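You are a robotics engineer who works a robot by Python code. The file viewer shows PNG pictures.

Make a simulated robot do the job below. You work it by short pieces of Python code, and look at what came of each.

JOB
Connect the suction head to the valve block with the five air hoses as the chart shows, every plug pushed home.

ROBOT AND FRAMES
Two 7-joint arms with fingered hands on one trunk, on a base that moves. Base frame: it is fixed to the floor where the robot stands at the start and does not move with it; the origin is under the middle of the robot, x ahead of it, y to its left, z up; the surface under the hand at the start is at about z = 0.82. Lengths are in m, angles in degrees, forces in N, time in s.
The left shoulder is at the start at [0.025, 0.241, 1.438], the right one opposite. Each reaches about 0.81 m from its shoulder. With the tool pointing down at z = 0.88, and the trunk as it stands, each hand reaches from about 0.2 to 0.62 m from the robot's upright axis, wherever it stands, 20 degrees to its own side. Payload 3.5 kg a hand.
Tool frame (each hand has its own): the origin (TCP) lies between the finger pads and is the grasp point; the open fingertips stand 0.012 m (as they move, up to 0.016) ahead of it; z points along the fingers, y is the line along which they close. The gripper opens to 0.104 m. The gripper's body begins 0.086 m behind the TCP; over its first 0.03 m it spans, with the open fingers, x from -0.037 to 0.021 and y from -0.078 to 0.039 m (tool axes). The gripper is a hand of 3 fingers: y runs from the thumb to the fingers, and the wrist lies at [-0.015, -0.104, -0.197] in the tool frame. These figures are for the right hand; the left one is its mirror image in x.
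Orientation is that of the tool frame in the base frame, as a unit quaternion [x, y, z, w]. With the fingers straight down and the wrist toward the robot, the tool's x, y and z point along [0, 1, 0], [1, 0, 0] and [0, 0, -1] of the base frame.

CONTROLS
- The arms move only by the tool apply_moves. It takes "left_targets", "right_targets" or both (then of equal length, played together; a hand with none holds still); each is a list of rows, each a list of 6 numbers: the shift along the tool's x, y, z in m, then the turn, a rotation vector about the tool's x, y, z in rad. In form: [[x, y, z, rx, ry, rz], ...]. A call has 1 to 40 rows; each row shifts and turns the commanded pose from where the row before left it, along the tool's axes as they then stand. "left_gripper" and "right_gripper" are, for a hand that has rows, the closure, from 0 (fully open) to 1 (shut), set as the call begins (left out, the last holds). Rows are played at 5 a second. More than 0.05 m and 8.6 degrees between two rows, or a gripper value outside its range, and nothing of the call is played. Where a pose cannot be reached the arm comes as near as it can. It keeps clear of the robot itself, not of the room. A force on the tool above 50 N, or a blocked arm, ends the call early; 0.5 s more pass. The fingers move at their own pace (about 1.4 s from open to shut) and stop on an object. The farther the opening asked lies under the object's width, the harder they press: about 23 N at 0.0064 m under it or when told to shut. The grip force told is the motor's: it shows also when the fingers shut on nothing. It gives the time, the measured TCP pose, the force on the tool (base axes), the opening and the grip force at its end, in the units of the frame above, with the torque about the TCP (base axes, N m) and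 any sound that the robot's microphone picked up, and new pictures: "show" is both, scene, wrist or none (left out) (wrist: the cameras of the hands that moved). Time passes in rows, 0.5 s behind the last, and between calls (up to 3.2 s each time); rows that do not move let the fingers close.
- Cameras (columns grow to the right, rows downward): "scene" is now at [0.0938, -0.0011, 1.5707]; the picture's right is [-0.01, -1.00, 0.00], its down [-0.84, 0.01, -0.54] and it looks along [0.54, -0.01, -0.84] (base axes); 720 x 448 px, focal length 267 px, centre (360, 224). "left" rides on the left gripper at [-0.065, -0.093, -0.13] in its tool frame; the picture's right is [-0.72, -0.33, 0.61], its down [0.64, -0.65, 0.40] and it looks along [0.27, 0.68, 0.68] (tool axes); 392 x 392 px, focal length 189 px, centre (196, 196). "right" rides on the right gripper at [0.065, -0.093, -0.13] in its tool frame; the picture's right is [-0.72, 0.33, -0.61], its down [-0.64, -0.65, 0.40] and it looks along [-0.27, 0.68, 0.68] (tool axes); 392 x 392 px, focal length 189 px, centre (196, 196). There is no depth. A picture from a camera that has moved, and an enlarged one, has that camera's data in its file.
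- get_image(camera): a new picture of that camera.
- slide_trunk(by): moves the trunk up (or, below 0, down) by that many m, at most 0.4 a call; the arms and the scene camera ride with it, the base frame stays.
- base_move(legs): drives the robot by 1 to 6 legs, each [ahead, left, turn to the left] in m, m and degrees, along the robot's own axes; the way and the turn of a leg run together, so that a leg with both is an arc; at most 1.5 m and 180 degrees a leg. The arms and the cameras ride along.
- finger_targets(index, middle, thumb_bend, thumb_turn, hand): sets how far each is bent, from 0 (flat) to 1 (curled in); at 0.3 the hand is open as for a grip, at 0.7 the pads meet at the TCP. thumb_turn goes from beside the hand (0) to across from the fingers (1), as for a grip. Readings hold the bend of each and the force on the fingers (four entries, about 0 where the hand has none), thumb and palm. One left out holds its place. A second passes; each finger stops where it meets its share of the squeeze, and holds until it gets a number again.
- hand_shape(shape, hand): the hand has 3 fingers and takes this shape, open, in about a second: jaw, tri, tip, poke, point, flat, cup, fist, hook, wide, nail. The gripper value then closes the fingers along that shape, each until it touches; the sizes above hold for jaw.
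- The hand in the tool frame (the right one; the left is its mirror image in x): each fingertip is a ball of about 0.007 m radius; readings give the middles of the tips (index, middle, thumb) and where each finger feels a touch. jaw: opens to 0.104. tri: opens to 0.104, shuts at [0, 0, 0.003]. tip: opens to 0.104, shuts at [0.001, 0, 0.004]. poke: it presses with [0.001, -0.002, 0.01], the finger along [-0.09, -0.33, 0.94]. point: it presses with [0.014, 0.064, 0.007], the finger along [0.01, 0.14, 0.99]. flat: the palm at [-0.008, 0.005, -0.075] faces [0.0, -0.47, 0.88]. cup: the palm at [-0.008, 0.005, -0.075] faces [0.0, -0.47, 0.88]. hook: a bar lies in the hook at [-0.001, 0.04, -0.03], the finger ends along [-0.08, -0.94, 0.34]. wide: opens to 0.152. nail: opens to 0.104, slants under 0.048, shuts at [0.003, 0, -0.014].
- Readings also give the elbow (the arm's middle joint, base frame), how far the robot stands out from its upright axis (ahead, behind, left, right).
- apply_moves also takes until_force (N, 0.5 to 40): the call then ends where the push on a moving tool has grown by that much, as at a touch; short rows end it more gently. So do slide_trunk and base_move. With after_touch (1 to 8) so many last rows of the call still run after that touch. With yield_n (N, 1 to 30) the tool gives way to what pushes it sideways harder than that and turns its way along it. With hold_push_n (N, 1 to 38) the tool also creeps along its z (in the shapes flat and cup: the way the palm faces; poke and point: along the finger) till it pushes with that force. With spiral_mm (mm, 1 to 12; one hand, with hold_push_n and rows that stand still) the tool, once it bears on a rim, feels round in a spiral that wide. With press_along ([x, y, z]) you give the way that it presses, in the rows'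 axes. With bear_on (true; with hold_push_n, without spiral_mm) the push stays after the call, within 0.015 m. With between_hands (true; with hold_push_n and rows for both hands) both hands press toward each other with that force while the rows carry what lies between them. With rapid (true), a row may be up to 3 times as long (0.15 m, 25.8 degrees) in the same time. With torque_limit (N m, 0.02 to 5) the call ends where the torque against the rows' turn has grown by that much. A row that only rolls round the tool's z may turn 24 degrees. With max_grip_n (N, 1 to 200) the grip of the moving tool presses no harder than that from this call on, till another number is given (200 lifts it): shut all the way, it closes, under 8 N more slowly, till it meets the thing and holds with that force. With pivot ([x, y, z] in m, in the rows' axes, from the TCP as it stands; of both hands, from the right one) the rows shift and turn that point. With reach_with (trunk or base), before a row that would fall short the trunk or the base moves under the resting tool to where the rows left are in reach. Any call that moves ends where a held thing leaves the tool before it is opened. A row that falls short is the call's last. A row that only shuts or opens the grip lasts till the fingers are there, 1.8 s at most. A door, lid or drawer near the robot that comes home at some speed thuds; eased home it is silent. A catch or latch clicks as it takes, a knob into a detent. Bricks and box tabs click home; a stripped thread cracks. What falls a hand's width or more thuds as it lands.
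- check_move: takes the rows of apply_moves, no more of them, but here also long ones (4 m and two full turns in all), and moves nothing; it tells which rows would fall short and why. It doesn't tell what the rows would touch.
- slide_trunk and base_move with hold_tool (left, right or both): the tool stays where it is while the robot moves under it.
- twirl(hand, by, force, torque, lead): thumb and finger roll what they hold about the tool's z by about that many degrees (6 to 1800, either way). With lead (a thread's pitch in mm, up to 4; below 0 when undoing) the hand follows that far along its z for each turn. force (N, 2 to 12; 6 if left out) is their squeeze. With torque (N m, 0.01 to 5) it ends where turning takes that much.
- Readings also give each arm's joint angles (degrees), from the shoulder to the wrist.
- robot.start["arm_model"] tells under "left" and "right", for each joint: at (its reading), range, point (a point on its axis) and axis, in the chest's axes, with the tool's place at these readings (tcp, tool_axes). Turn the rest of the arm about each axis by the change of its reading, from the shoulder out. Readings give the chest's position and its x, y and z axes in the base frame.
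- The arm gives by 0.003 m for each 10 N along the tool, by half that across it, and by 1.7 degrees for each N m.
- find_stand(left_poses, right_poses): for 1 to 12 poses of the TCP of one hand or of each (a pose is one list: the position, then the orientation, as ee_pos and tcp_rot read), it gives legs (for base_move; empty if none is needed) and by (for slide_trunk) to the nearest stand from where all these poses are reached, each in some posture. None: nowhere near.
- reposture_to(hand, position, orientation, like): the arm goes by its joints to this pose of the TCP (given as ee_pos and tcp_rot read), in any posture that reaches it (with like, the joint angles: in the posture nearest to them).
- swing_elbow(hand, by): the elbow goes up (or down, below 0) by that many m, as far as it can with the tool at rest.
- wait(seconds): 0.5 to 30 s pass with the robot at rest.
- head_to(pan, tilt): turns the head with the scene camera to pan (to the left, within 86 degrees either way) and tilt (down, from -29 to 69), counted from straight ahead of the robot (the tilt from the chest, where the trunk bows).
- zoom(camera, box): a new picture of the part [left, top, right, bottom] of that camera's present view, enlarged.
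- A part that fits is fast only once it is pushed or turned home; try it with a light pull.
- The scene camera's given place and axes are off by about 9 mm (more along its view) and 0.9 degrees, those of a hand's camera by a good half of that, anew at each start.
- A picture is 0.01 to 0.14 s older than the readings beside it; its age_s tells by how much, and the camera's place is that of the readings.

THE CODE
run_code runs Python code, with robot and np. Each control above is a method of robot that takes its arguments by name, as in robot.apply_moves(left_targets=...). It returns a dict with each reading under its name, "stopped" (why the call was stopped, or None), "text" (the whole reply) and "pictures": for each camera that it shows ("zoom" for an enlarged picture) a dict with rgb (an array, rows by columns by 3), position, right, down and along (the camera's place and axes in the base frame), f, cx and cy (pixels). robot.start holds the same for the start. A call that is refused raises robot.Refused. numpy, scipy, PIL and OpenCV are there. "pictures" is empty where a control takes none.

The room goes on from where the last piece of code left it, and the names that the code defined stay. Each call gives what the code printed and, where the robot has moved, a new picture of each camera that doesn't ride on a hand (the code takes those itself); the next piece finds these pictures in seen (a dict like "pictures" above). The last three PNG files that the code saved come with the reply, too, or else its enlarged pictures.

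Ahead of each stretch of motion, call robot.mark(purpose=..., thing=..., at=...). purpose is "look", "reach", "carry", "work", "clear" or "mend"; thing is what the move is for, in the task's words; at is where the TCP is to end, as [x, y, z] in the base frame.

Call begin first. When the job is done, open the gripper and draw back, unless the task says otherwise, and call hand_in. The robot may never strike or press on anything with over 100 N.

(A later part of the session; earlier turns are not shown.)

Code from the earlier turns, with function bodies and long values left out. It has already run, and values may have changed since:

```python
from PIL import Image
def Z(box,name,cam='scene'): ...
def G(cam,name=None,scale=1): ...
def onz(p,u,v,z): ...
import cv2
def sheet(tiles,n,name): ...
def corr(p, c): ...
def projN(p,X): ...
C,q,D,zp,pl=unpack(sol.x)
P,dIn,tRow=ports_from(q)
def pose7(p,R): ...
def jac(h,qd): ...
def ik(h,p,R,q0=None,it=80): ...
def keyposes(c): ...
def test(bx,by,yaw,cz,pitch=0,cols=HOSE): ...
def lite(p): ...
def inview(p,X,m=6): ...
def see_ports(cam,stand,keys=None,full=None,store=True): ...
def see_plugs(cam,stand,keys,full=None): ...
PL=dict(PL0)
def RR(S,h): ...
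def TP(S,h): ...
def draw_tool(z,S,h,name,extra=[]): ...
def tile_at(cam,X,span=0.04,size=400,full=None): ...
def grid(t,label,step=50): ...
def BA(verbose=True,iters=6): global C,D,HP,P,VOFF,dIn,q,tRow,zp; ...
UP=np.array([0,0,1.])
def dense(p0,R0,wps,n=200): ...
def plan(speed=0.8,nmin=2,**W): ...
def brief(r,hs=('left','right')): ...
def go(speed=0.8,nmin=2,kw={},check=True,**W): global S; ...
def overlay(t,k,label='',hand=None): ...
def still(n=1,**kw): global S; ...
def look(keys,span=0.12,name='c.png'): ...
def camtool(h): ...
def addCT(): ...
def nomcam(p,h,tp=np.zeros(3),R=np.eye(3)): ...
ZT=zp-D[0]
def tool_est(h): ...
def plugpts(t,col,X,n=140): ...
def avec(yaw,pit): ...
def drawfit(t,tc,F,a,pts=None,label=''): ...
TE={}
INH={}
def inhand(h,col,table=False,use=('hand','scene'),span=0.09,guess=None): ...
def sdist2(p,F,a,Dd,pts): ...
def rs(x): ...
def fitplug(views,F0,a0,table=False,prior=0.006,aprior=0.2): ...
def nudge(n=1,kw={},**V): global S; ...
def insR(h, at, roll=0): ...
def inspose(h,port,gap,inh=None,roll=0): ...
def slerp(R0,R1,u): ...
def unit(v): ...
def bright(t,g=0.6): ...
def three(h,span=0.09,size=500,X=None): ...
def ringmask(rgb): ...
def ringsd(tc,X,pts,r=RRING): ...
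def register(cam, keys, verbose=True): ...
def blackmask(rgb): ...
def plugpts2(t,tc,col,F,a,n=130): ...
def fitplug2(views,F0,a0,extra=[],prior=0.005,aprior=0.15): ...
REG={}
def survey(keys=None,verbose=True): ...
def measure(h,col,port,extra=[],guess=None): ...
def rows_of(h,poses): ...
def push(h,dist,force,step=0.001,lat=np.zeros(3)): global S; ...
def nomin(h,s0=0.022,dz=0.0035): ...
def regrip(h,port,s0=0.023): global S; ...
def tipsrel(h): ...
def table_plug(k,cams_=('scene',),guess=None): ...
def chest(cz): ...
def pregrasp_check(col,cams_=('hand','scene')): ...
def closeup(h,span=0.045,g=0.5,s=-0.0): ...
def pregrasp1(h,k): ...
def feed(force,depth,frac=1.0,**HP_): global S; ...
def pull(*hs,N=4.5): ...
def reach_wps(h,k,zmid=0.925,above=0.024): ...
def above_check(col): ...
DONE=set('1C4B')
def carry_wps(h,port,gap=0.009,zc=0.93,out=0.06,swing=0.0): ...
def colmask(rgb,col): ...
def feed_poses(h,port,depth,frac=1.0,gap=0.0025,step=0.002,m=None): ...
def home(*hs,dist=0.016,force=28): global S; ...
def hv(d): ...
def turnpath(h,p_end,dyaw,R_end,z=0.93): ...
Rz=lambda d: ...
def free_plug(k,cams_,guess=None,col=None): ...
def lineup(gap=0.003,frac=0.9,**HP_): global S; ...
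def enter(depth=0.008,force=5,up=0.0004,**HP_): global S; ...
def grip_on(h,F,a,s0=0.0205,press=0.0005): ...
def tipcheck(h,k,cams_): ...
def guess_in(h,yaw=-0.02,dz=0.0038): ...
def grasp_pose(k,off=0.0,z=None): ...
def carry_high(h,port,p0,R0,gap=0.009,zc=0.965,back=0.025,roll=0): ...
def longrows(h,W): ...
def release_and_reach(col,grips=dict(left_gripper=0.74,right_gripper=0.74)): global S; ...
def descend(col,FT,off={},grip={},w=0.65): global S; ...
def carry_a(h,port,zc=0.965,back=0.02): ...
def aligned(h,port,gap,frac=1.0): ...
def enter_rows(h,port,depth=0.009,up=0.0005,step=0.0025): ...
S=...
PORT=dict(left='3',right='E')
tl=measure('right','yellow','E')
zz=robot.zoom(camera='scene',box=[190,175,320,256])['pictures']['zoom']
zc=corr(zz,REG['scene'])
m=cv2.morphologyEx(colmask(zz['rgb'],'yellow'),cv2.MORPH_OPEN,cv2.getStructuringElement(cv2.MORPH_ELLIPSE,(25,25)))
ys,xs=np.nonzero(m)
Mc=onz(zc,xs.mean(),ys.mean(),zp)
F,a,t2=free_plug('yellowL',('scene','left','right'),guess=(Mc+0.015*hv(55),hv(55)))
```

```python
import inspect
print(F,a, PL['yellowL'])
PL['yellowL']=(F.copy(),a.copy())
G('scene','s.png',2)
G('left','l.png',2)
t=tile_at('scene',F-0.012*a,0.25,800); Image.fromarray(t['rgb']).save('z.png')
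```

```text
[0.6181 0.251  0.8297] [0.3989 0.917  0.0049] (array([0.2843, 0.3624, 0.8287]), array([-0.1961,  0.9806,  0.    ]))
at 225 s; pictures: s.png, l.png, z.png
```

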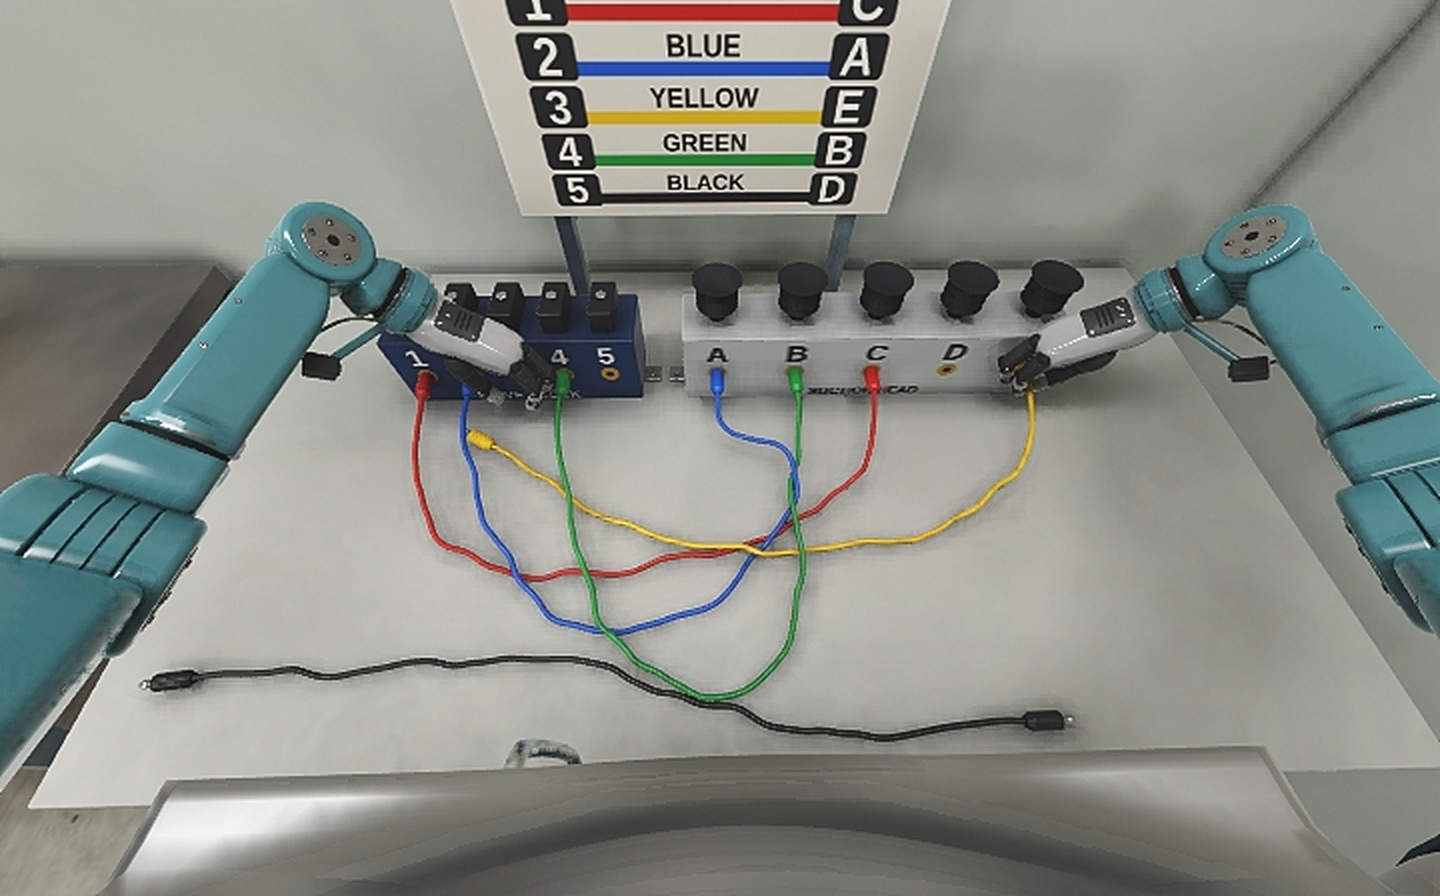

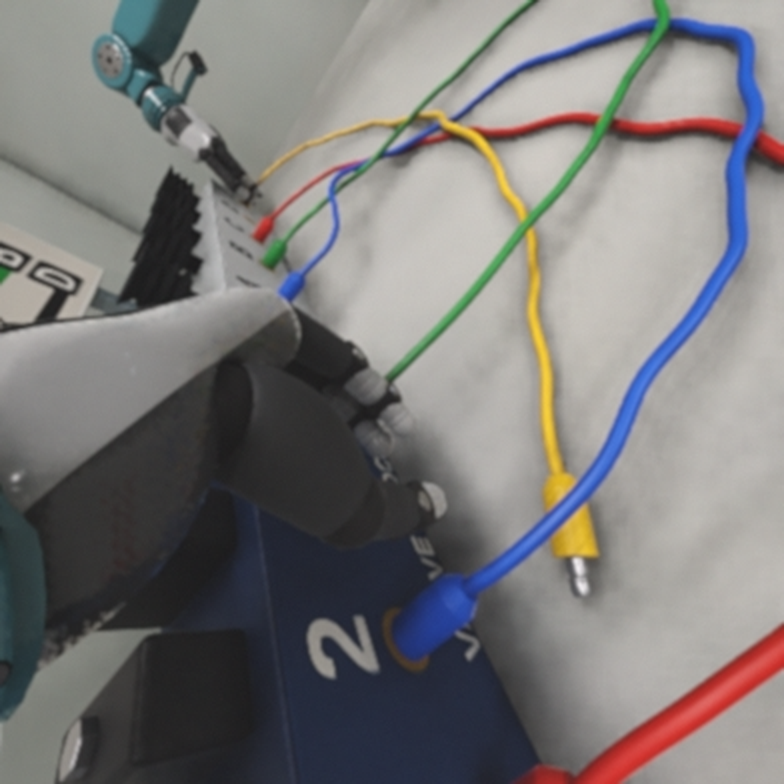

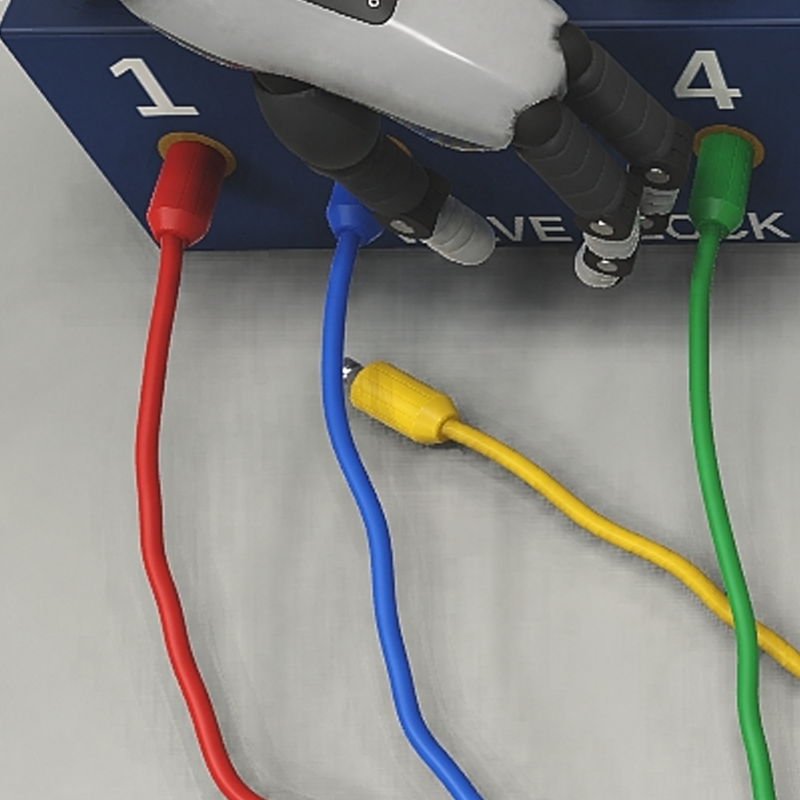

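```python
TILT=7
survey(keys=['5','D'],verbose=True)
F,a,tl=free_plug('yellowL',('scene','left'))
a=unit([a[0],a[1],0]); PL['yellowL']=(F,a)
sheet(tl,2,'c.png')
print(ZT,zp)
g,R=grasp_pose('yellowL',0,ZT+0.0118)
def rel3(p): e=p-P['3']; return np.array([e@dIn,e@tRow,p[2]-ZT])*1000
print('g',g,rel3(g),'now',rel3(TP(S,'left')))
p0,R0=TP(S,'left'),RR(S,'left')
pre=g-0.016*a+0.014*UP
W=[(p0-0.02*dIn+0.003*tRow,slerp(R0,R,0.25)),(pre-0.012*a+0.016*UP,slerp(R0,R,0.85)),(pre,R)]
for w in W: print(rel3(w[0]))
rows,poses=plan(0.6,left=W+[(g,R)]); print(len(rows['left_targets'])); print(robot.check_move(**rows)['text'])
```

```text
reg scene ['5', 'D'] [ 0.0443 -0.0436  0.1658  0.0961  0.0866 -0.2131] 0.13
reg left ['D'] [-0.2829  0.2477 -0.0015 -0.5852 -0.6985 -0.5305] -0.13
reg right ['5'] [-0.0964  0.3192  0.2061 -1.0485 -0.4003  0.1293] 0.01
yellowL F [0.618  0.251  0.8301] rear z 0.8291 yaw 67.0 pitch 2.3 [-0.  -0.2  0.2 -0.1] [ 0.4  0.3  0.6 10.  25.4]
0.8205100968679591 0.828599219792062
g [0.61   0.2321 0.8323] [-70.7698 -40.3332  11.8   ] now [-37.3033   0.8251  52.5899]
[-57.3033   3.8251  52.5899]
[-85.1084 -16.2832  41.8   ]
[-78.9633 -26.5903  25.8   ]
16
every row is in reach
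left fingertips at the last pose, as now bent (base frame): [[0.627, 0.219, 0.828], [0.634, 0.234, 0.83], [0.591, 0.241, 0.829]]
at 225 s; pictures: scene, c.png
```

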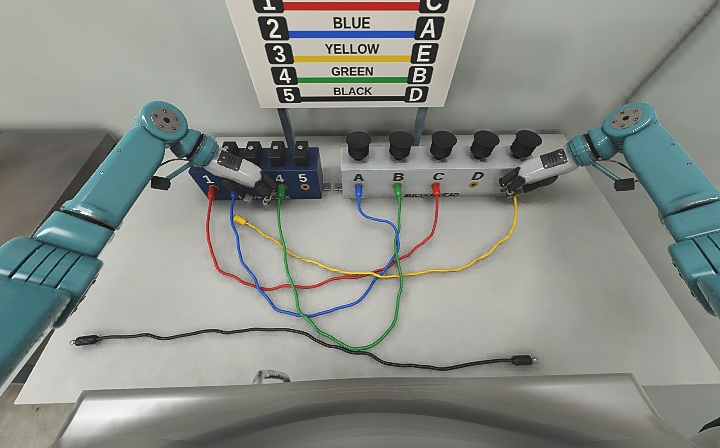

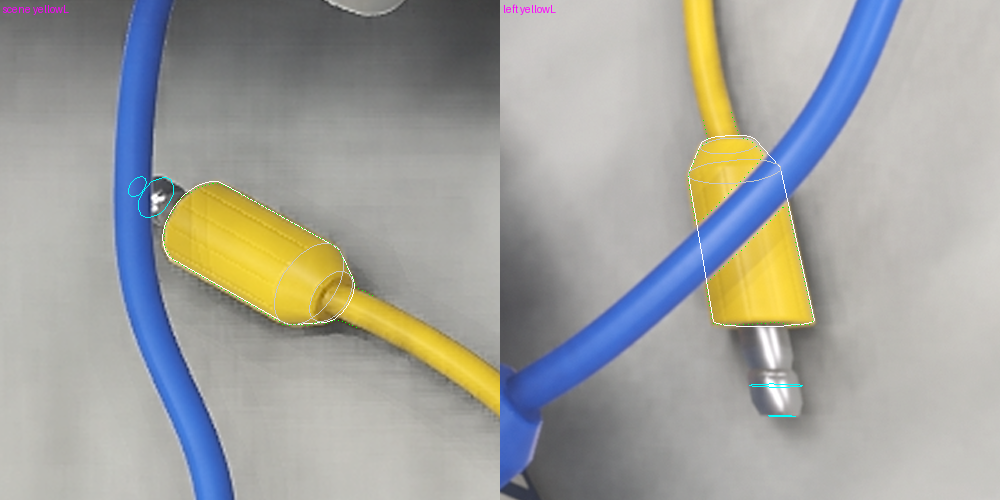

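```python
X0=P['2']-0.08*dIn-0.01*UP
ts=[tile_at('scene',X0,0.2,800), nomcam(tile_at('left',X0,0.2,800),'left',*TE['left'])]
tcs=[corr(ts[0],REG['scene']),corr(ts[1],C['left'])]
ms=[]
for t in ts:
    hsv=cv2.cvtColor(t['rgb'],cv2.COLOR_RGB2HSV)
    m=((hsv[...,0]>102)&(hsv[...,0]<120)&(hsv[...,1]>130)&(hsv[...,2]>125)).astype(np.uint8)
    ms.append(cv2.distanceTransform(m,cv2.DIST_L2,5))
for d in np.arange(0.04,0.16,0.01):
    tt,zz=np.meshgrid(np.arange(-0.02,0.05,0.0005),np.arange(0.003,0.06,0.0005))
    X=P['2']-d*dIn+tt.reshape(-1,1)*tRow; X[:,2]=ZT+zz.ravel()
    sc=np.ones(len(X))
    for tc,m in zip(tcs,ms):
        uv=np.round(projN(tc,X)).astype(int); ok=(uv>=0).all(1)&(uv<800).all(1); v=np.zeros(len(X)); v[ok]=m[uv[ok,1],uv[ok,0]]; sc*=v
    i=sc.argmax(); print('%.0f'%(d*1000),rel3(X[i]).round(1),sc[i].round(1))
for nm,pp in (('pre',pre),('g',g)):
    print(nm,[rel3(pp+R@np.array(t)).round(0) for t in S['left_fingertips']], rel3(pp+R@np.array([0,-0.038,-0.03])).round(0), rel3(pp+R@np.array([0,-0.052,-0.06])).round(0))
```

```text
40 [-40.  -56.1  49. ] 91.9
50 [-50.  -56.1  47. ] 108.1
60 [-60.  -55.6  45.5] 110.1
70 [-70.  -54.6  43.5] 101.2
80 [-80.  -53.1  41.5] 101.2
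90 [-90.  -50.6  40. ] 125.1
100 [-100.   -47.1   37.5] 118.5
110 [-110.   -41.6   35.5] 111.9
120 [-120.   -36.1   33. ] 111.9
130 [-130.   -32.1   30. ] 109.6
140 [-140.   -30.1   28. ] 101.3
150 [-150.   -27.6   26. ] 111.5
pre [array([-64., -11.,  22.]), array([-54., -26.,  23.]), array([-96., -38.,  22.])] [-114.  -43.   55.] [-128.  -47.   85.]
g [array([-56., -25.,   8.]), array([-46., -40.,   9.]), array([-88., -52.,   8.])] [-105.  -57.   41.] [-119.  -61.   71.]
at 225 s; pictures: 2133_zoom.png, 2135_zoom.png
```

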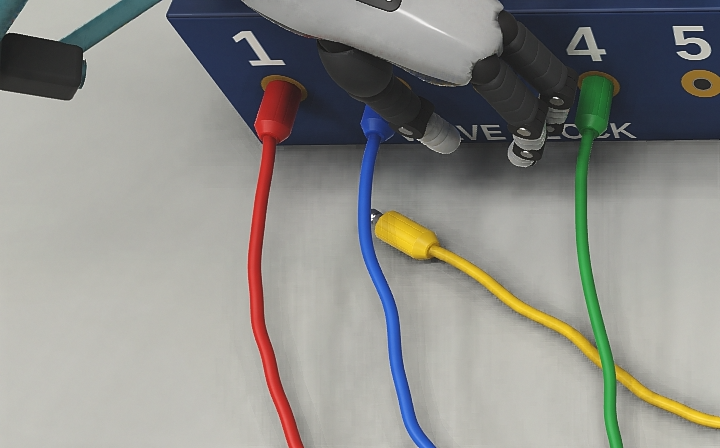

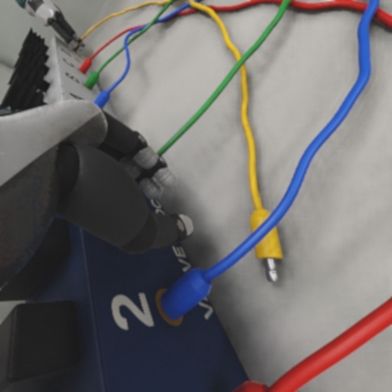

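```python
W=[(p0-0.02*dIn+0.004*tRow,slerp(R0,R,0.25)),(pre-0.016*a+0.010*UP,slerp(R0,R,0.85)),(pre,R)]
rows,poses=plan(0.45,left=W); n=len(rows['left_targets']); print(n)
Rr=RR(S,'right'); rows['right_targets']=[[0]*6]*n
robot.mark(purpose='reach',thing='yellow hose plug for port 3',at=list(map(float,pre)))
S=robot.apply_moves(**rows,right_gripper=0.74); brief(S)
tl=tipcheck('left','yellowL',('scene','left'))
tl.append(Image.fromarray(tile_at('scene',g,0.2,500)['rgb'])); tl.append(Image.fromarray(bright(tile_at('left',g,0.16,500),0.7)['rgb']))
sheet(tl,2,'c.png')
```

```text
20
t 230.7 stopped: None
  left pos [0.6037, 0.2181, 0.845] F [0.4, 0.1, -0.4] w 0.0255 grip 0.0 ff [0.0, 0.0, 0.1, 0.0, 0.1, 0.1] q [20.9, 40.2, -23.0, 109.1, 37.9, -66.0, -2.6]
  right pos [0.7426, -0.4166, 0.8701] F [0.5, 0.8, 0.5] w 0.0281 grip 0.0 ff [0.0, 0.1, 0.1, 0.1, 0.0, 0.1] q [53.8, 44.3, -33.1, 53.1, 90.6, -85.4, -100.4]
  NOTE ["left joints allow a turn about the tool's z of: [180.0, -140.0]", "right joints allow a turn about the tool's z of: [270.0, -40.0]"]
yellowL F [0.6176 0.2504 0.8302] rear z 0.8301 yaw 66.4 pitch 0.2 [-0.1 -0.1  0.2 -0.1] [ 0.8  0.5  1.1 14.4 31.7]
  s [40.53   22.8199 34.608 ] across [-21.6329 -22.1775  19.9204] up [11.4463 13.3109 11.9294]
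at 231 s; pictures: scene, c.png
```

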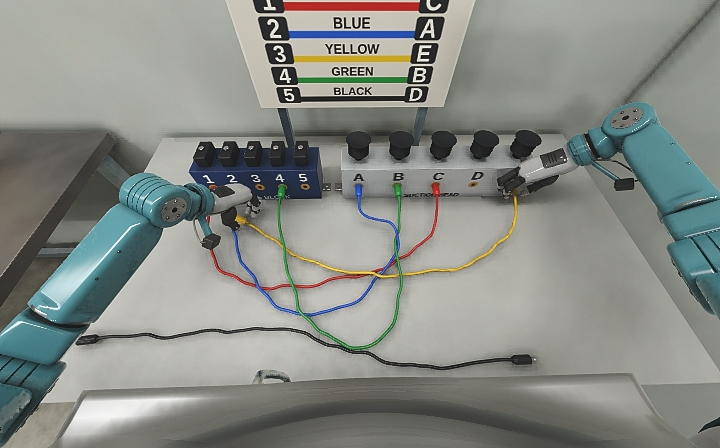

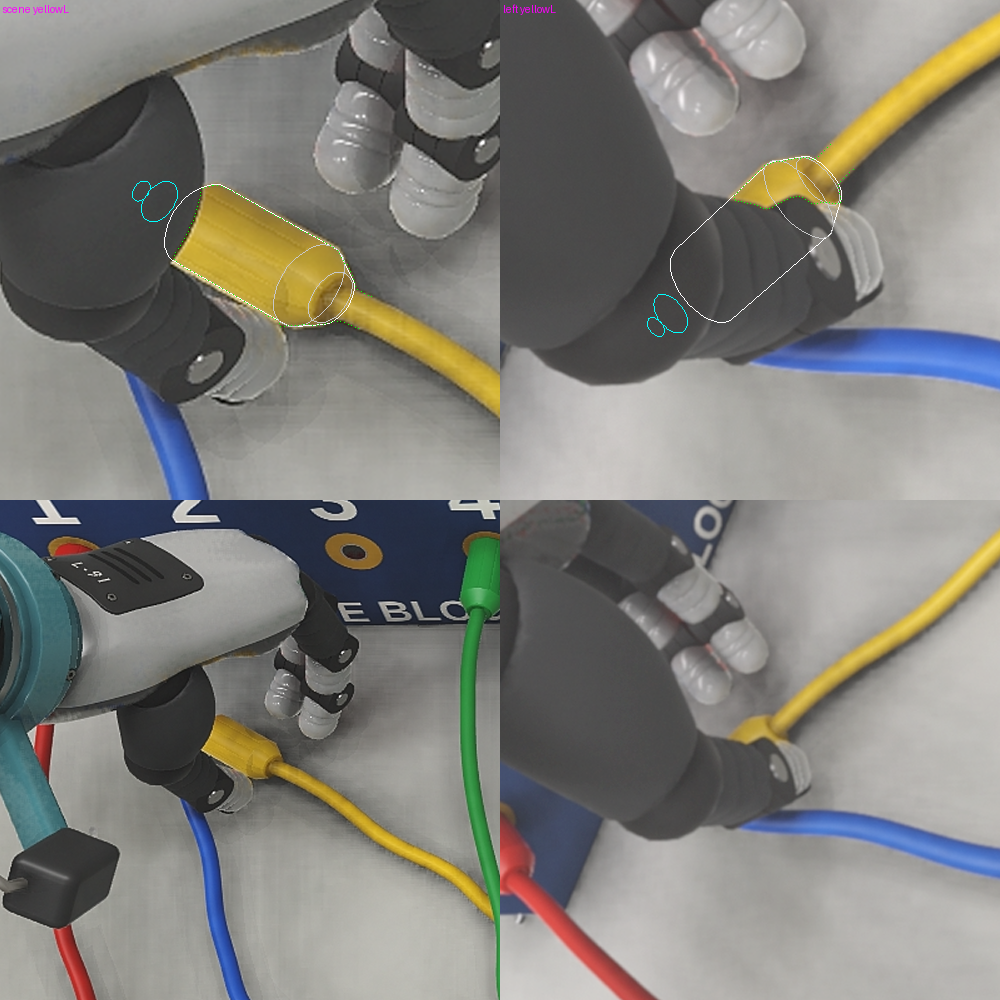

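```python
F,a=PL['yellowL']; F=(F+np.array([0.6176,0.2504,0.8302]))/2; a=hv(66.6); PL['yellowL']=(F,a)
g,R=grasp_pose('yellowL',0,ZT+0.0120); tp,Rt=TE['left']; g2=g+TP(S,'left')-tp; R2=R@Rt.T@RR(S,'left')
print(g,g2,(g2-TP(S,'left'))@a)
robot.mark(purpose='reach',thing='yellow hose plug for port 3',at=list(map(float,g2)))
go(left=[(g2-0.002*a+0.004*UP,R2),(g2,R2)],speed=0.18,check=False,kw=dict(left_gripper=0.77))
tl=tipcheck('left','yellowL',('scene','left'))
tl.append(Image.fromarray(tile_at('scene',g,0.2,500)['rgb'])); tl.append(Image.fromarray(bright(tile_at('left',g,0.16,500),0.7)['rgb']))
sheet(tl,2,'c.png')
tp,Rt=TE['left']; rel=tp+np.array(S['left_fingertips'])@Rt.T-F; print('tips s',-rel@a*1000,'across',rel@Rt[:,1]*1000,'z over table',(rel[:,2]+F[2]-ZT)*1000)
```

```text
[0.6097 0.2319 0.8325] [0.6091 0.2323 0.8318] 0.015157007782850758
t 231.9 stopped: None
  left pos [0.61, 0.231, 0.8337] F [0.4, -0.8, 2.2] w 0.024 grip 0.1 ff [0.7, 0.0, 0.0, 0.1, 0.1, 0.1] q [20.9, 40.5, -22.7, 105.0, 40.0, -62.6, -5.6]
  NOTE ["left joints allow a turn about the tool's z of: [180.0, -220.0]"]
  err left [ 0.8531 -1.2582  1.9357] deg [-0.0778 -0.0063  0.2626]
yellowL F [0.6166 0.2499 0.8317] rear z 0.8313 yaw 67.0 pitch 0.9 [-0.3  0.1  0.1 -0.3] [ 0.7  0.4  0.9 10.2 20.8]
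  s [26.0189  8.773  19.7595] across [-20.0117 -20.9357  18.6893] up [-2.7683 -0.3902 -0.4637]
tips s [27.0398  9.8267 21.0947] across [ 19.2781  20.1781 -19.4219] z over table [ 7.9779 10.6234 10.3793]
at 232 s; pictures: scene, c.png
```

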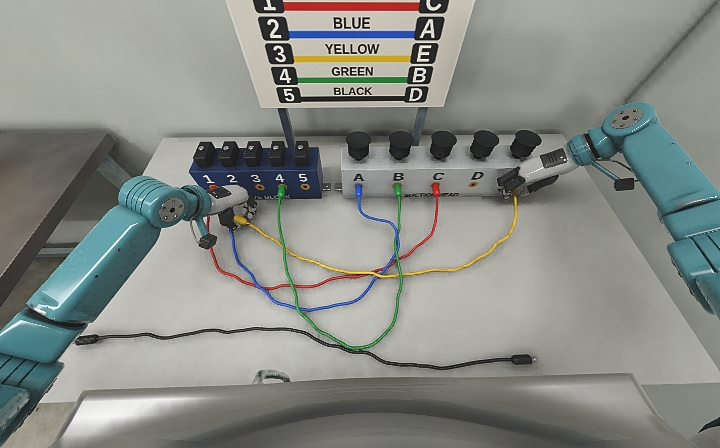

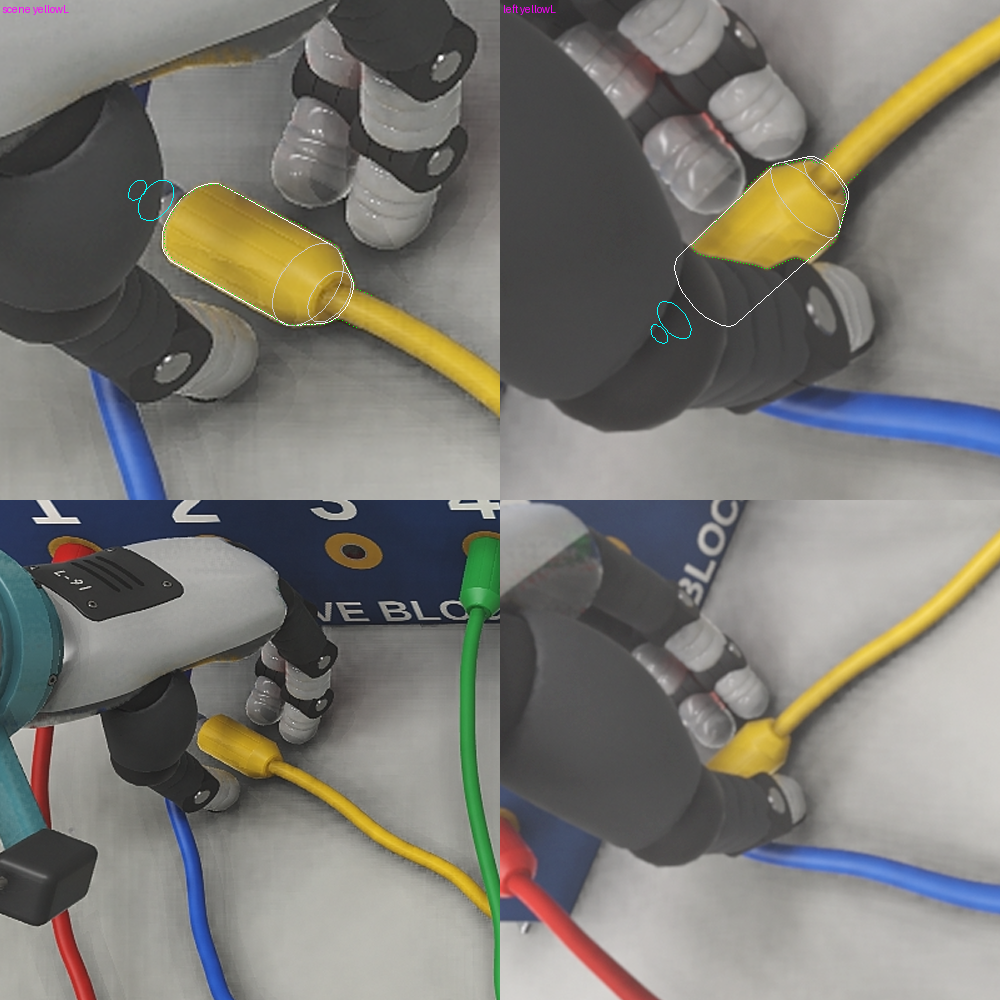

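```python
print(S['left_fingertips'],S.get('left_touch'),S['left_bend'])
print(Rt[2], RR(S,'left')[2], tp, TP(S,'left'))
print(np.degrees(np.arcsin(Rt[2,0])),np.degrees(np.arcsin(Rt[2,1])))
print(INH)
```

```text
[[-0.0065, 0.019, 0.0044], [0.0109, 0.0199, 0.0038], [-0.0001, -0.0197, 0.0025]] [[-0.0106, 0.0194, 0.0114], None, None] [0.61, 0.61, 0.61, 1.0]
[ 0.1175  0.0061 -0.9931] [ 0.1179  0.0062 -0.993 ] [0.6097 0.2311 0.8335] [0.61   0.231  0.8337]
6.746858268945285 0.35119464718087506
{'left': (array([ 0.0201, -0.0035,  0.0059]), array([ 0.9953, -0.0848,  0.0468])), 'right': (array([-0.0271,  0.0016,  0.0039]), array([-0.9844, -0.0221,  0.1746]))}
at 232 s; pictures: none, as the robot has not moved
```

```python
def rel3inv(d,t,z): p=P['3']+d/1000*dIn+t/1000*tRow; p[2]=ZT+z/1000; return p
p1,R1=inspose('left','3',0.009,guess_in('left',yaw=-0.05)); p0,R0=TP(S,'left'),RR(S,'left')
Wc=[(p0-0.014*a+0.010*UP,slerp(R0,R1,0.1)),(rel3inv(-74,-10,36),slerp(R0,R1,0.65)),(rel3inv(-60,-1,52),slerp(R0,R1,0.97)),(p1,R1)]
rows,poses=plan(0.55,left=Wc); print(len(rows['left_targets']),robot.check_move(**rows)['text'])
robot.mark(purpose='reach',thing='yellow hose plug for port 3',at=list(map(float,g2)))
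v=R0.T@(-0.0012*UP+0.0006*a)
S=robot.apply_moves(left_targets=[list(map(float,np.r_[v,0,0,0])),[0]*6],left_gripper=1.0,max_grip_n=13); brief(S,['left'])
print(S['left_fingertips'],S.get('left_touch'))
```

```text
16 every row is in reach
left fingertips at the last pose, as now bent (base frame): [[0.636, 0.177, 0.868], [0.653, 0.178, 0.87], [0.639, 0.216, 0.87]]
t 232.8 stopped: None
  left pos [0.6104, 0.2314, 0.8341] F [0.5, -1.2, 3.7] w 0.0107 grip 11.9 ff [6.0, 1.0, 0.1, 0.1, 3.0, 0.0] q [20.9, 40.6, -22.6, 104.9, 40.1, -62.4, -5.7]
  NOTE ["left joints allow a turn about the tool's z of: [170.0, -220.0]"]
[[-0.0054, 0.0129, 0.0045], [0.0109, 0.0123, 0.0043], [-0.0003, -0.0171, 0.0031]] [[-0.0082, 0.0114, 0.0102], [0.0117, 0.0061, 0.0052], [0.0008, -0.0103, 0.004]]
at 233 s; pictures: scene
```

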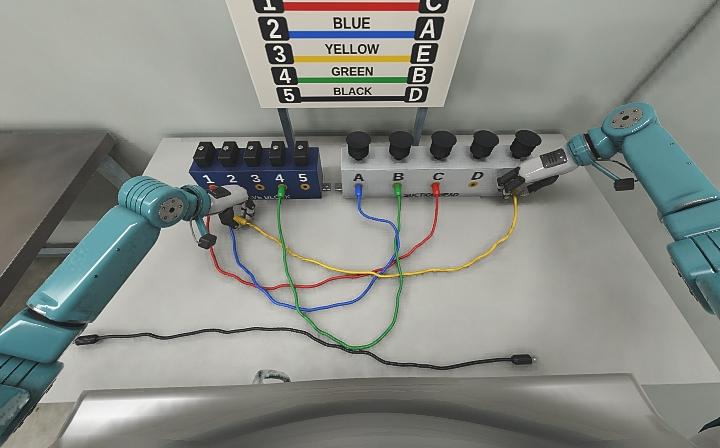

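```python
tl=tipcheck('left','yellowL',('scene','left')); sheet(tl,2,'c.png')
r=robot.get_image(camera='left'); print({k:v for k,v in r.items() if k.startswith('left_') or k=='time'})
```

```text
yellowL F [0.6145 0.2516 0.8311] rear z 0.8299 yaw 71.6 pitch 2.6 [-0.1  0.1 -0.  -0.2] [ 0.7  0.4  0.9 16.4 30. ]
  s [26.7205 10.4823 19.3187] across [-14.3794 -15.0808  15.1376] up [-1.4622 -0.077  -0.0738]
{}
at 233 s; pictures: c.png
```

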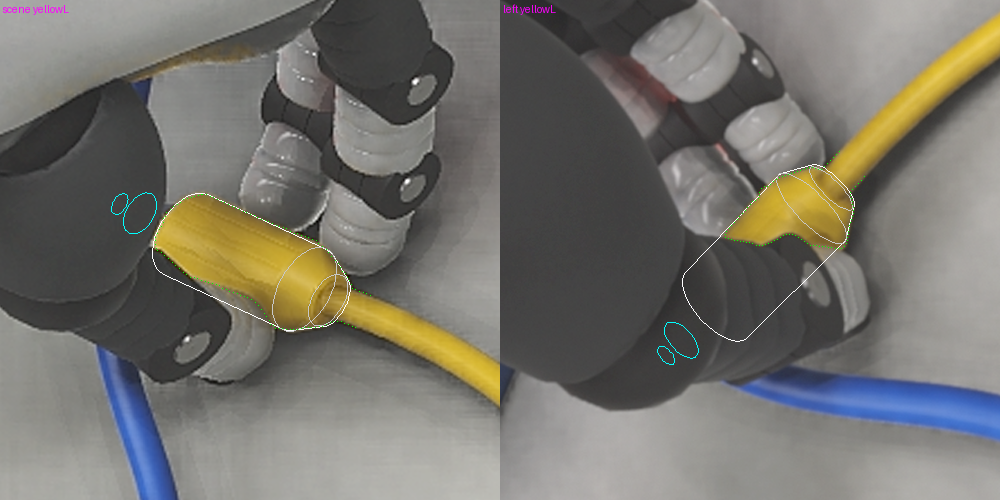

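```python
p0,R0=TP(S,'left'),RR(S,'left')
Wc[0]=(p0-0.014*a+0.010*UP,slerp(R0,R1,0.1))
robot.mark(purpose='carry',thing='yellow hose plug to port 3',at=list(map(float,p1)))
go(left=Wc,speed=0.55,check=False)
print(S['left_fingertips'],S.get('left_touch'))
survey(keys=['3','5','D'],verbose=False)
ims=measure('left','yellow','3',guess=guess_in('left')); tipsrel('left'); sheet(ims,3,'c.png')
```

```text
t 236.6 stopped: None
  left pos [0.6407, 0.196, 0.8705] F [-0.8, -0.7, -0.3] w 0.0086 grip 9.3 ff [6.0, 4.1, 0.0, 0.1, 10.0, 0.0] q [48.2, 35.7, -35.2, 76.1, 82.1, -82.2, -77.1]
  NOTE ["left joints allow a turn about the tool's z of: [110.0, -230.0]"]
  err left [-0.892   0.2361 -2.9836] deg [ 0.273   0.124  -0.1338]
[[-0.0054, 0.0129, 0.0045], [0.0104, 0.0105, 0.0043], [-0.0009, -0.0148, 0.0027]] [[-0.0051, 0.0076, 0.0035], [0.0113, 0.0044, 0.0052], [-0.0011, -0.0099, 0.004]]
left nipple to port mm: along -10.0 right -5.9 up -3.2 | axis deg right -7.6 up -0.1 | tips s [28.3252 12.4964 19.0419] rad [12.6696 13.326  13.9258] off [ 0.2 -0.1  0.  -0.3  0.   0. ] sd [ 0.4  0.3  0.4 10.3 22.5]
  tips right [ 12.5526  13.0911 -13.641 ] up [-0.3734  1.77    2.1312]
at 237 s; pictures: scene, c.png
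```

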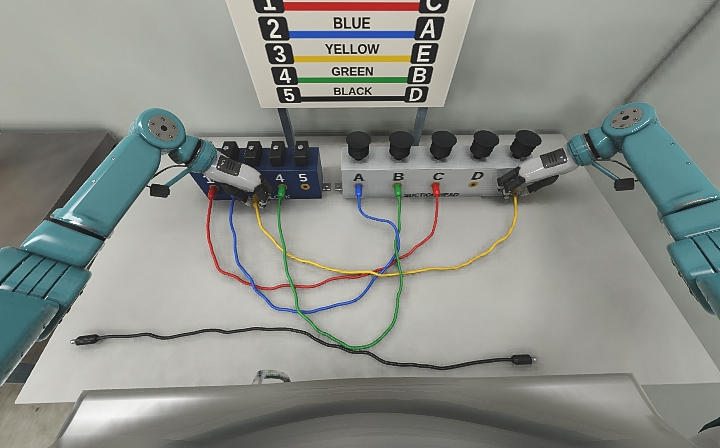

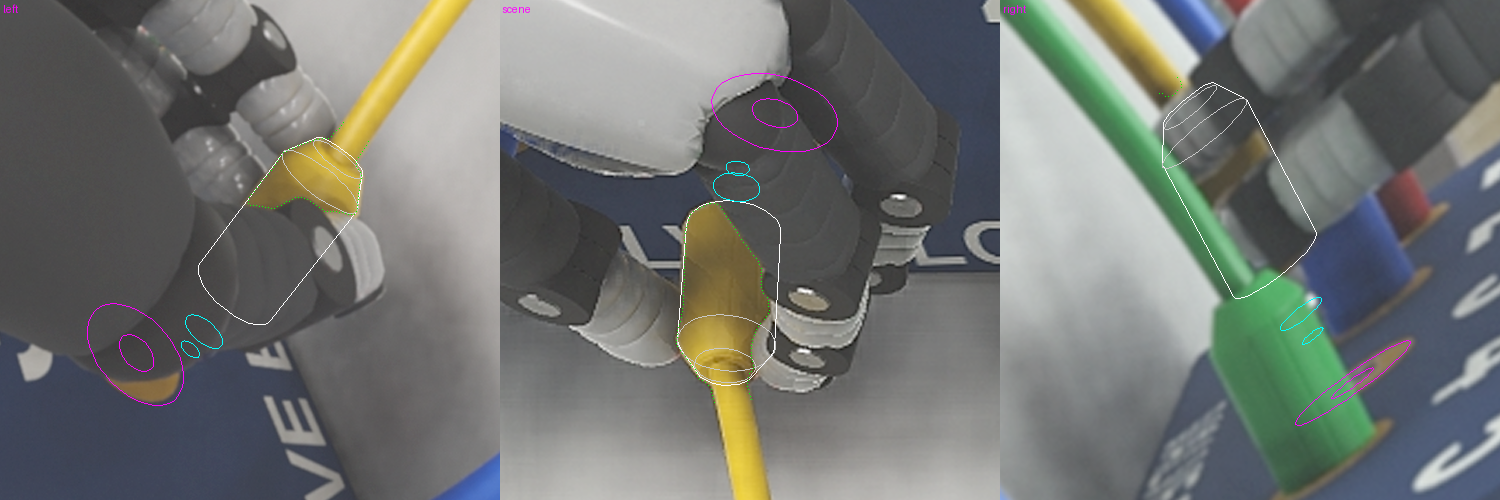

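```python
def align_enter_rows(h,port,depth=0.008,frac=0.85,up=0.0005,gap=0.0035,m=3,n=5):
    p0,R0=TP(S,h),RR(S,h); pa,Ra=aligned(h,port,gap,frac); pa=pa+up*UP
    u=[0.4,0.8,1.0] if m==3 else list((np.arange(m)+1)/m)
    ps=[(p0+(pa-p0)*x,slerp(R0,Ra,x)) for x in u]+[(pa+dIn*(gap+depth)*(i+1)/n,Ra) for i in range(n)]
    return rows_of(h,ps),ps
rws,ps=align_enter_rows('left','3')
robot.mark(purpose='work',thing='yellow hose plug into port 3',at=list(map(float,ps[-1][0])))
S=robot.apply_moves(left_targets=rws,until_force=6); brief(S,['left'])
print('short by',(ps[-1][0]-TP(S,'left'))@np.c_[dIn,tRow,UP]*1000)
print(S['left_fingertips'],S.get('left_touch'))
survey(keys=['5','D'],verbose=False)
ims=measure('left','yellow','3'); tipsrel('left'); sheet(ims,3,'c.png')
```

```text
t 238.8 stopped: None
  left pos [0.6561, 0.1966, 0.8736] F [-3.5, -0.9, 0.9] w 0.0082 grip 13.0 ff [8.5, 6.5, 0.0, 0.0, 13.5, 0.0] q [54.0, 31.6, -36.8, 65.7, 83.3, -86.7, -86.6]
  NOTE ["left joints allow a turn about the tool's z of: [90.0, -280.0]"]
short by [2.2881 0.4114 0.5394]
[[-0.0054, 0.0129, 0.0045], [0.0114, 0.0107, 0.0052], [-0.0015, -0.0142, 0.0033]] [[-0.005, 0.0086, 0.0032], [0.0099, 0.0059, 0.0047], [-0.0007, -0.0099, 0.0043]]
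left nipple to port mm: along 6.8 right 0.4 up 1.0 | axis deg right -1.7 up 2.0 | tips s [29.4249 12.5204 20.3835] rad [11.8772 13.0224 14.0025] off [ 0.1 -0.1  0.  -0.1  0.   0. ] sd [ 0.4  0.3  0.4 13.5 28.2]
  tips right [ 11.8688  13.0087 -13.9577] up [-0.2514  0.4612  1.0197]
at 239 s; pictures: scene, c.png
```

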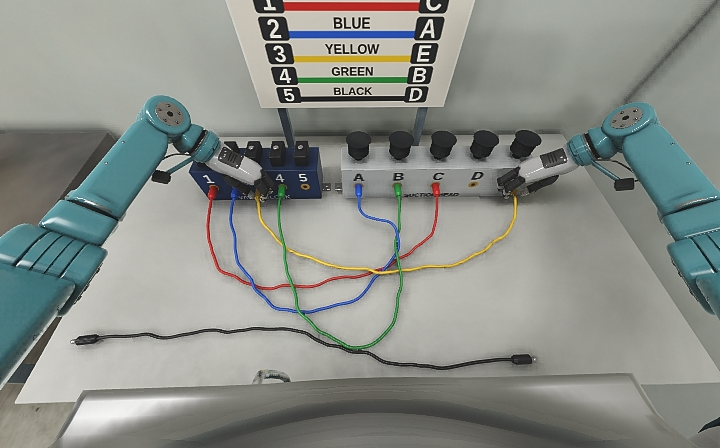

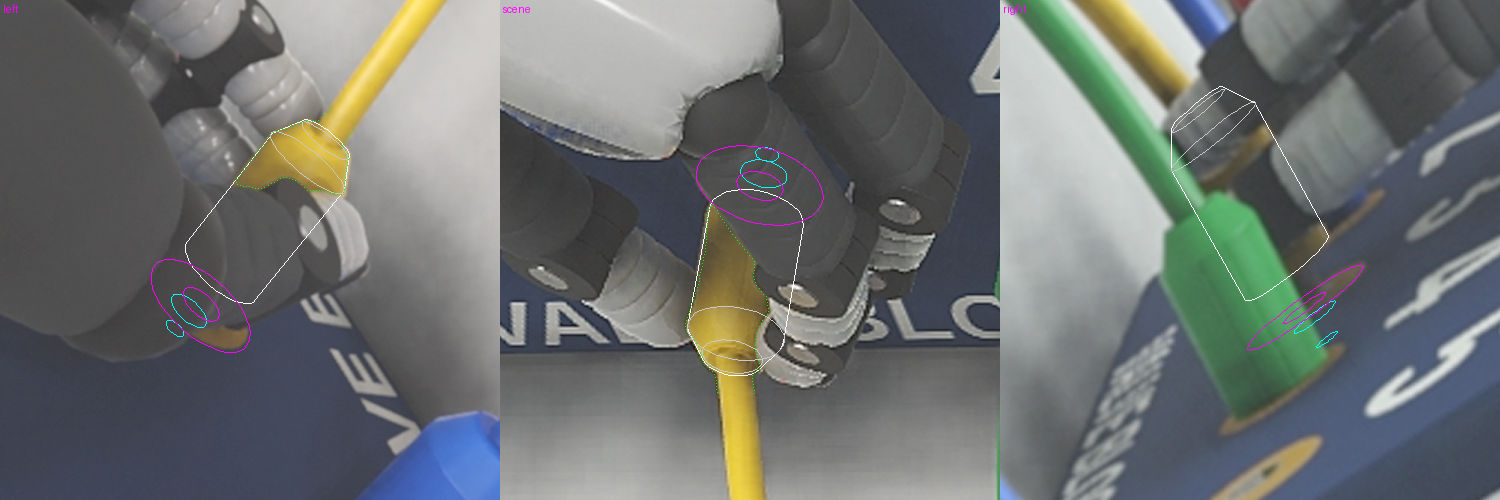

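```python
PORT['left']='3'
robot.mark(purpose='work',thing='yellow hose plug pushed home in port 3',at=list(map(float,TP(S,'left')+0.009*dIn)))
home('left',dist=0.013)
print(S['left_fingertips'],S.get('left_touch'))
survey(keys=['5','D'],verbose=False)
ims=measure('left','yellow','3'); tipsrel('left'); sheet(ims,3,'c.png')
```

```text
t 240.6 stopped: None
  left pos [0.6664, 0.1991, 0.8753] F [-17.6, -5.0, 4.1] w 0.0066 grip 23.0 ff [17.6, 9.2, 0.1, 0.0, 22.0, 0.0] q [56.9, 29.3, -37.4, 59.5, 82.9, -87.7, -89.3]
  NOTE ["left joints allow a turn about the tool's z of: [40.0, -260.0]", 'heard: snap']
  left moved 10.5 force along -18.1 right 2.6 up 4.1 [-0.04, 0.07, -0.06]
[[-0.0101, 0.0134, 0.0061], [0.0115, 0.0113, 0.0042], [-0.0048, -0.0118, 0.0032]] [[-0.0079, 0.009, 0.0045], [0.0107, 0.0061, 0.0052], [-0.0039, -0.0079, 0.004]]
left nipple to port mm: along 13.8 right 0.1 up 1.1 | axis deg right -2.0 up 1.7 | tips s [30.5674  9.2106 20.4229] rad [10.5603 13.0911 13.2956] off [ 0.3  0.   0.2 -0.2  0.1 -0.1] sd [ 0.3  0.3  0.3 13.2 23.9]
  tips right [ 10.503   12.8273 -13.1252] up [-1.0258  2.5889  2.059 ]
at 241 s; pictures: scene, c.png
```

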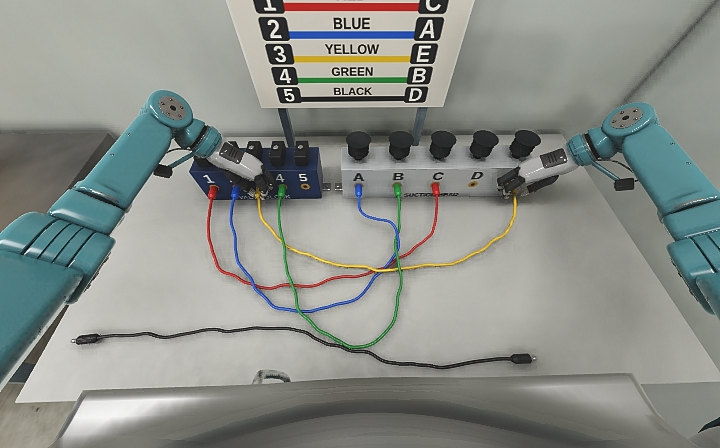

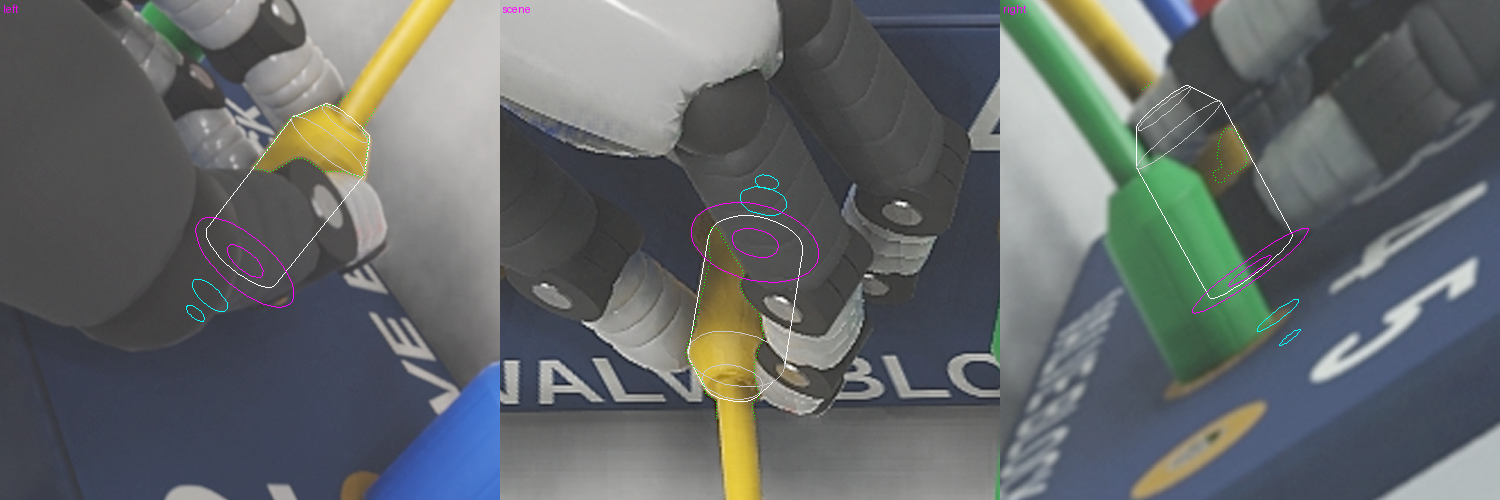

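```python
robot.mark(purpose='work',thing='light pull on yellow plug in port 3',at=list(map(float,TP(S,'left')-0.01*dIn)))
pull('left')
survey(keys=['5','D'],verbose=False)
ims=measure('left','yellow','3')
tl=[]
for k in('blackL','blackR'):
    Fk,ak=PL[k]; t=tile_at('scene',Fk-0.012*ak,0.12,500); tc=corr(t,REG['scene']); tl.append(drawfit(bright(t,0.8),tc,Fk,ak,None,k))
sheet([ims[1]]+tl,3,'c.png')
```

```text
t 241.6 stopped: None
  left pos [0.6649, 0.1977, 0.8742] F [6.6, 2.5, 1.7] w 0.0057 grip 22.8 ff [12.6, 8.3, 0.0, 0.0, 23.3, 0.0] q [54.8, 31.0, -36.7, 64.4, 82.9, -86.5, -87.3]
  NOTE ["left joints allow a turn about the tool's z of: [90.0, -280.0]"]
  left pull N 6.9
left nipple to port mm: along 13.8 right -0.3 up 2.0 | axis deg right -2.1 up 2.6 | tips s [30.8488 11.0018 19.5586] rad [10.0511 13.9625 11.9379] off [ 0.3  0.1  0.2 -0.1  0.1 -0.1] sd [ 0.3  0.3  0.3 15.  31.9]
at 242 s; pictures: scene, c.png
```

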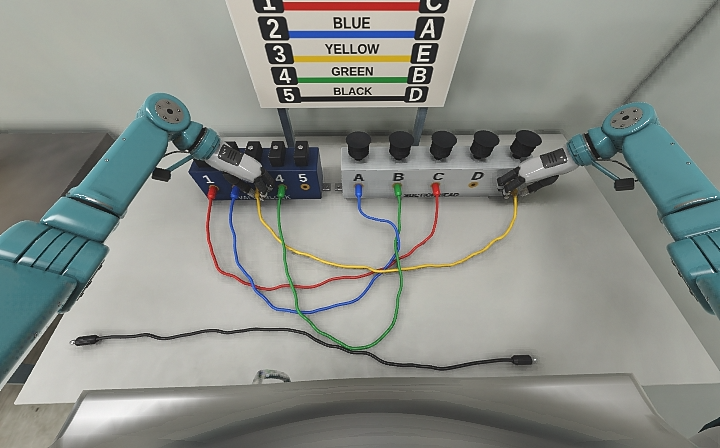

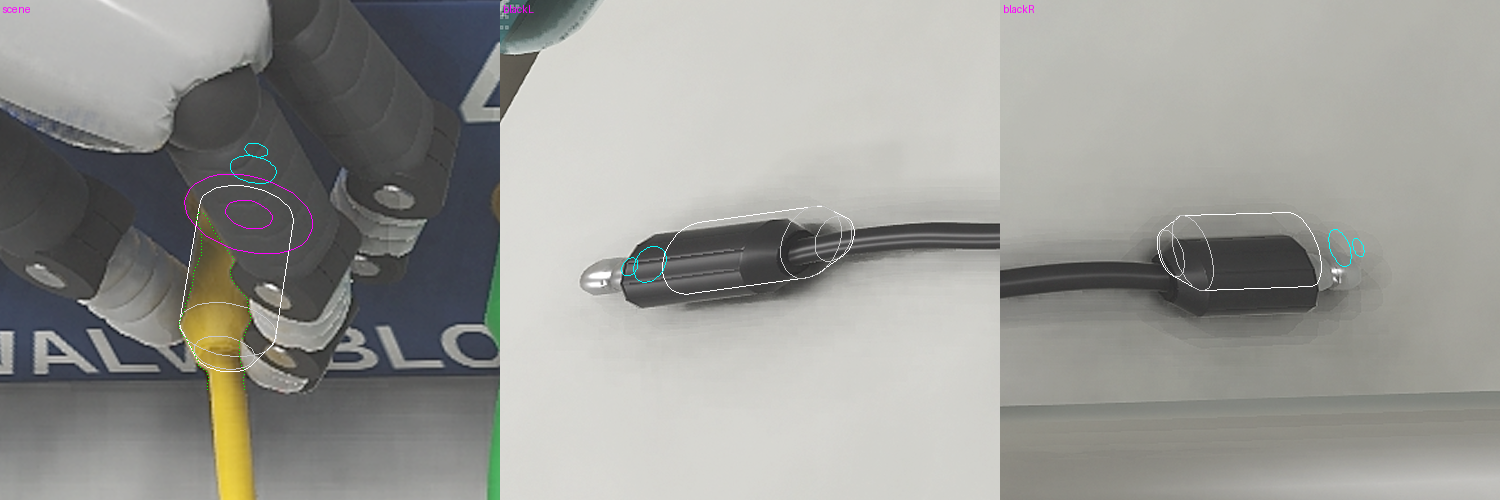

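```python
DONE.add('3')
Fk,ak=PL['blackL']; tl=table_plug('blackL',guess=(Fk+0.011*ak,ak))
Fk,ak=PL['blackR']; tl+=table_plug('blackR',guess=(Fk-0.005*dIn,ak))
sheet(tl,2,'c.png')
Z([290,300,420,380],'z.png')
```

```text
blackL F [0.3161 0.4413 0.8287] yaw 100.1 moved [-3.3916  5.9123  1.4611]
blackR F [ 0.379  -0.3909  0.8287] yaw -75.7 moved [-5.3044  2.2314  1.4579]
at 242 s; pictures: c.png, z.png
```

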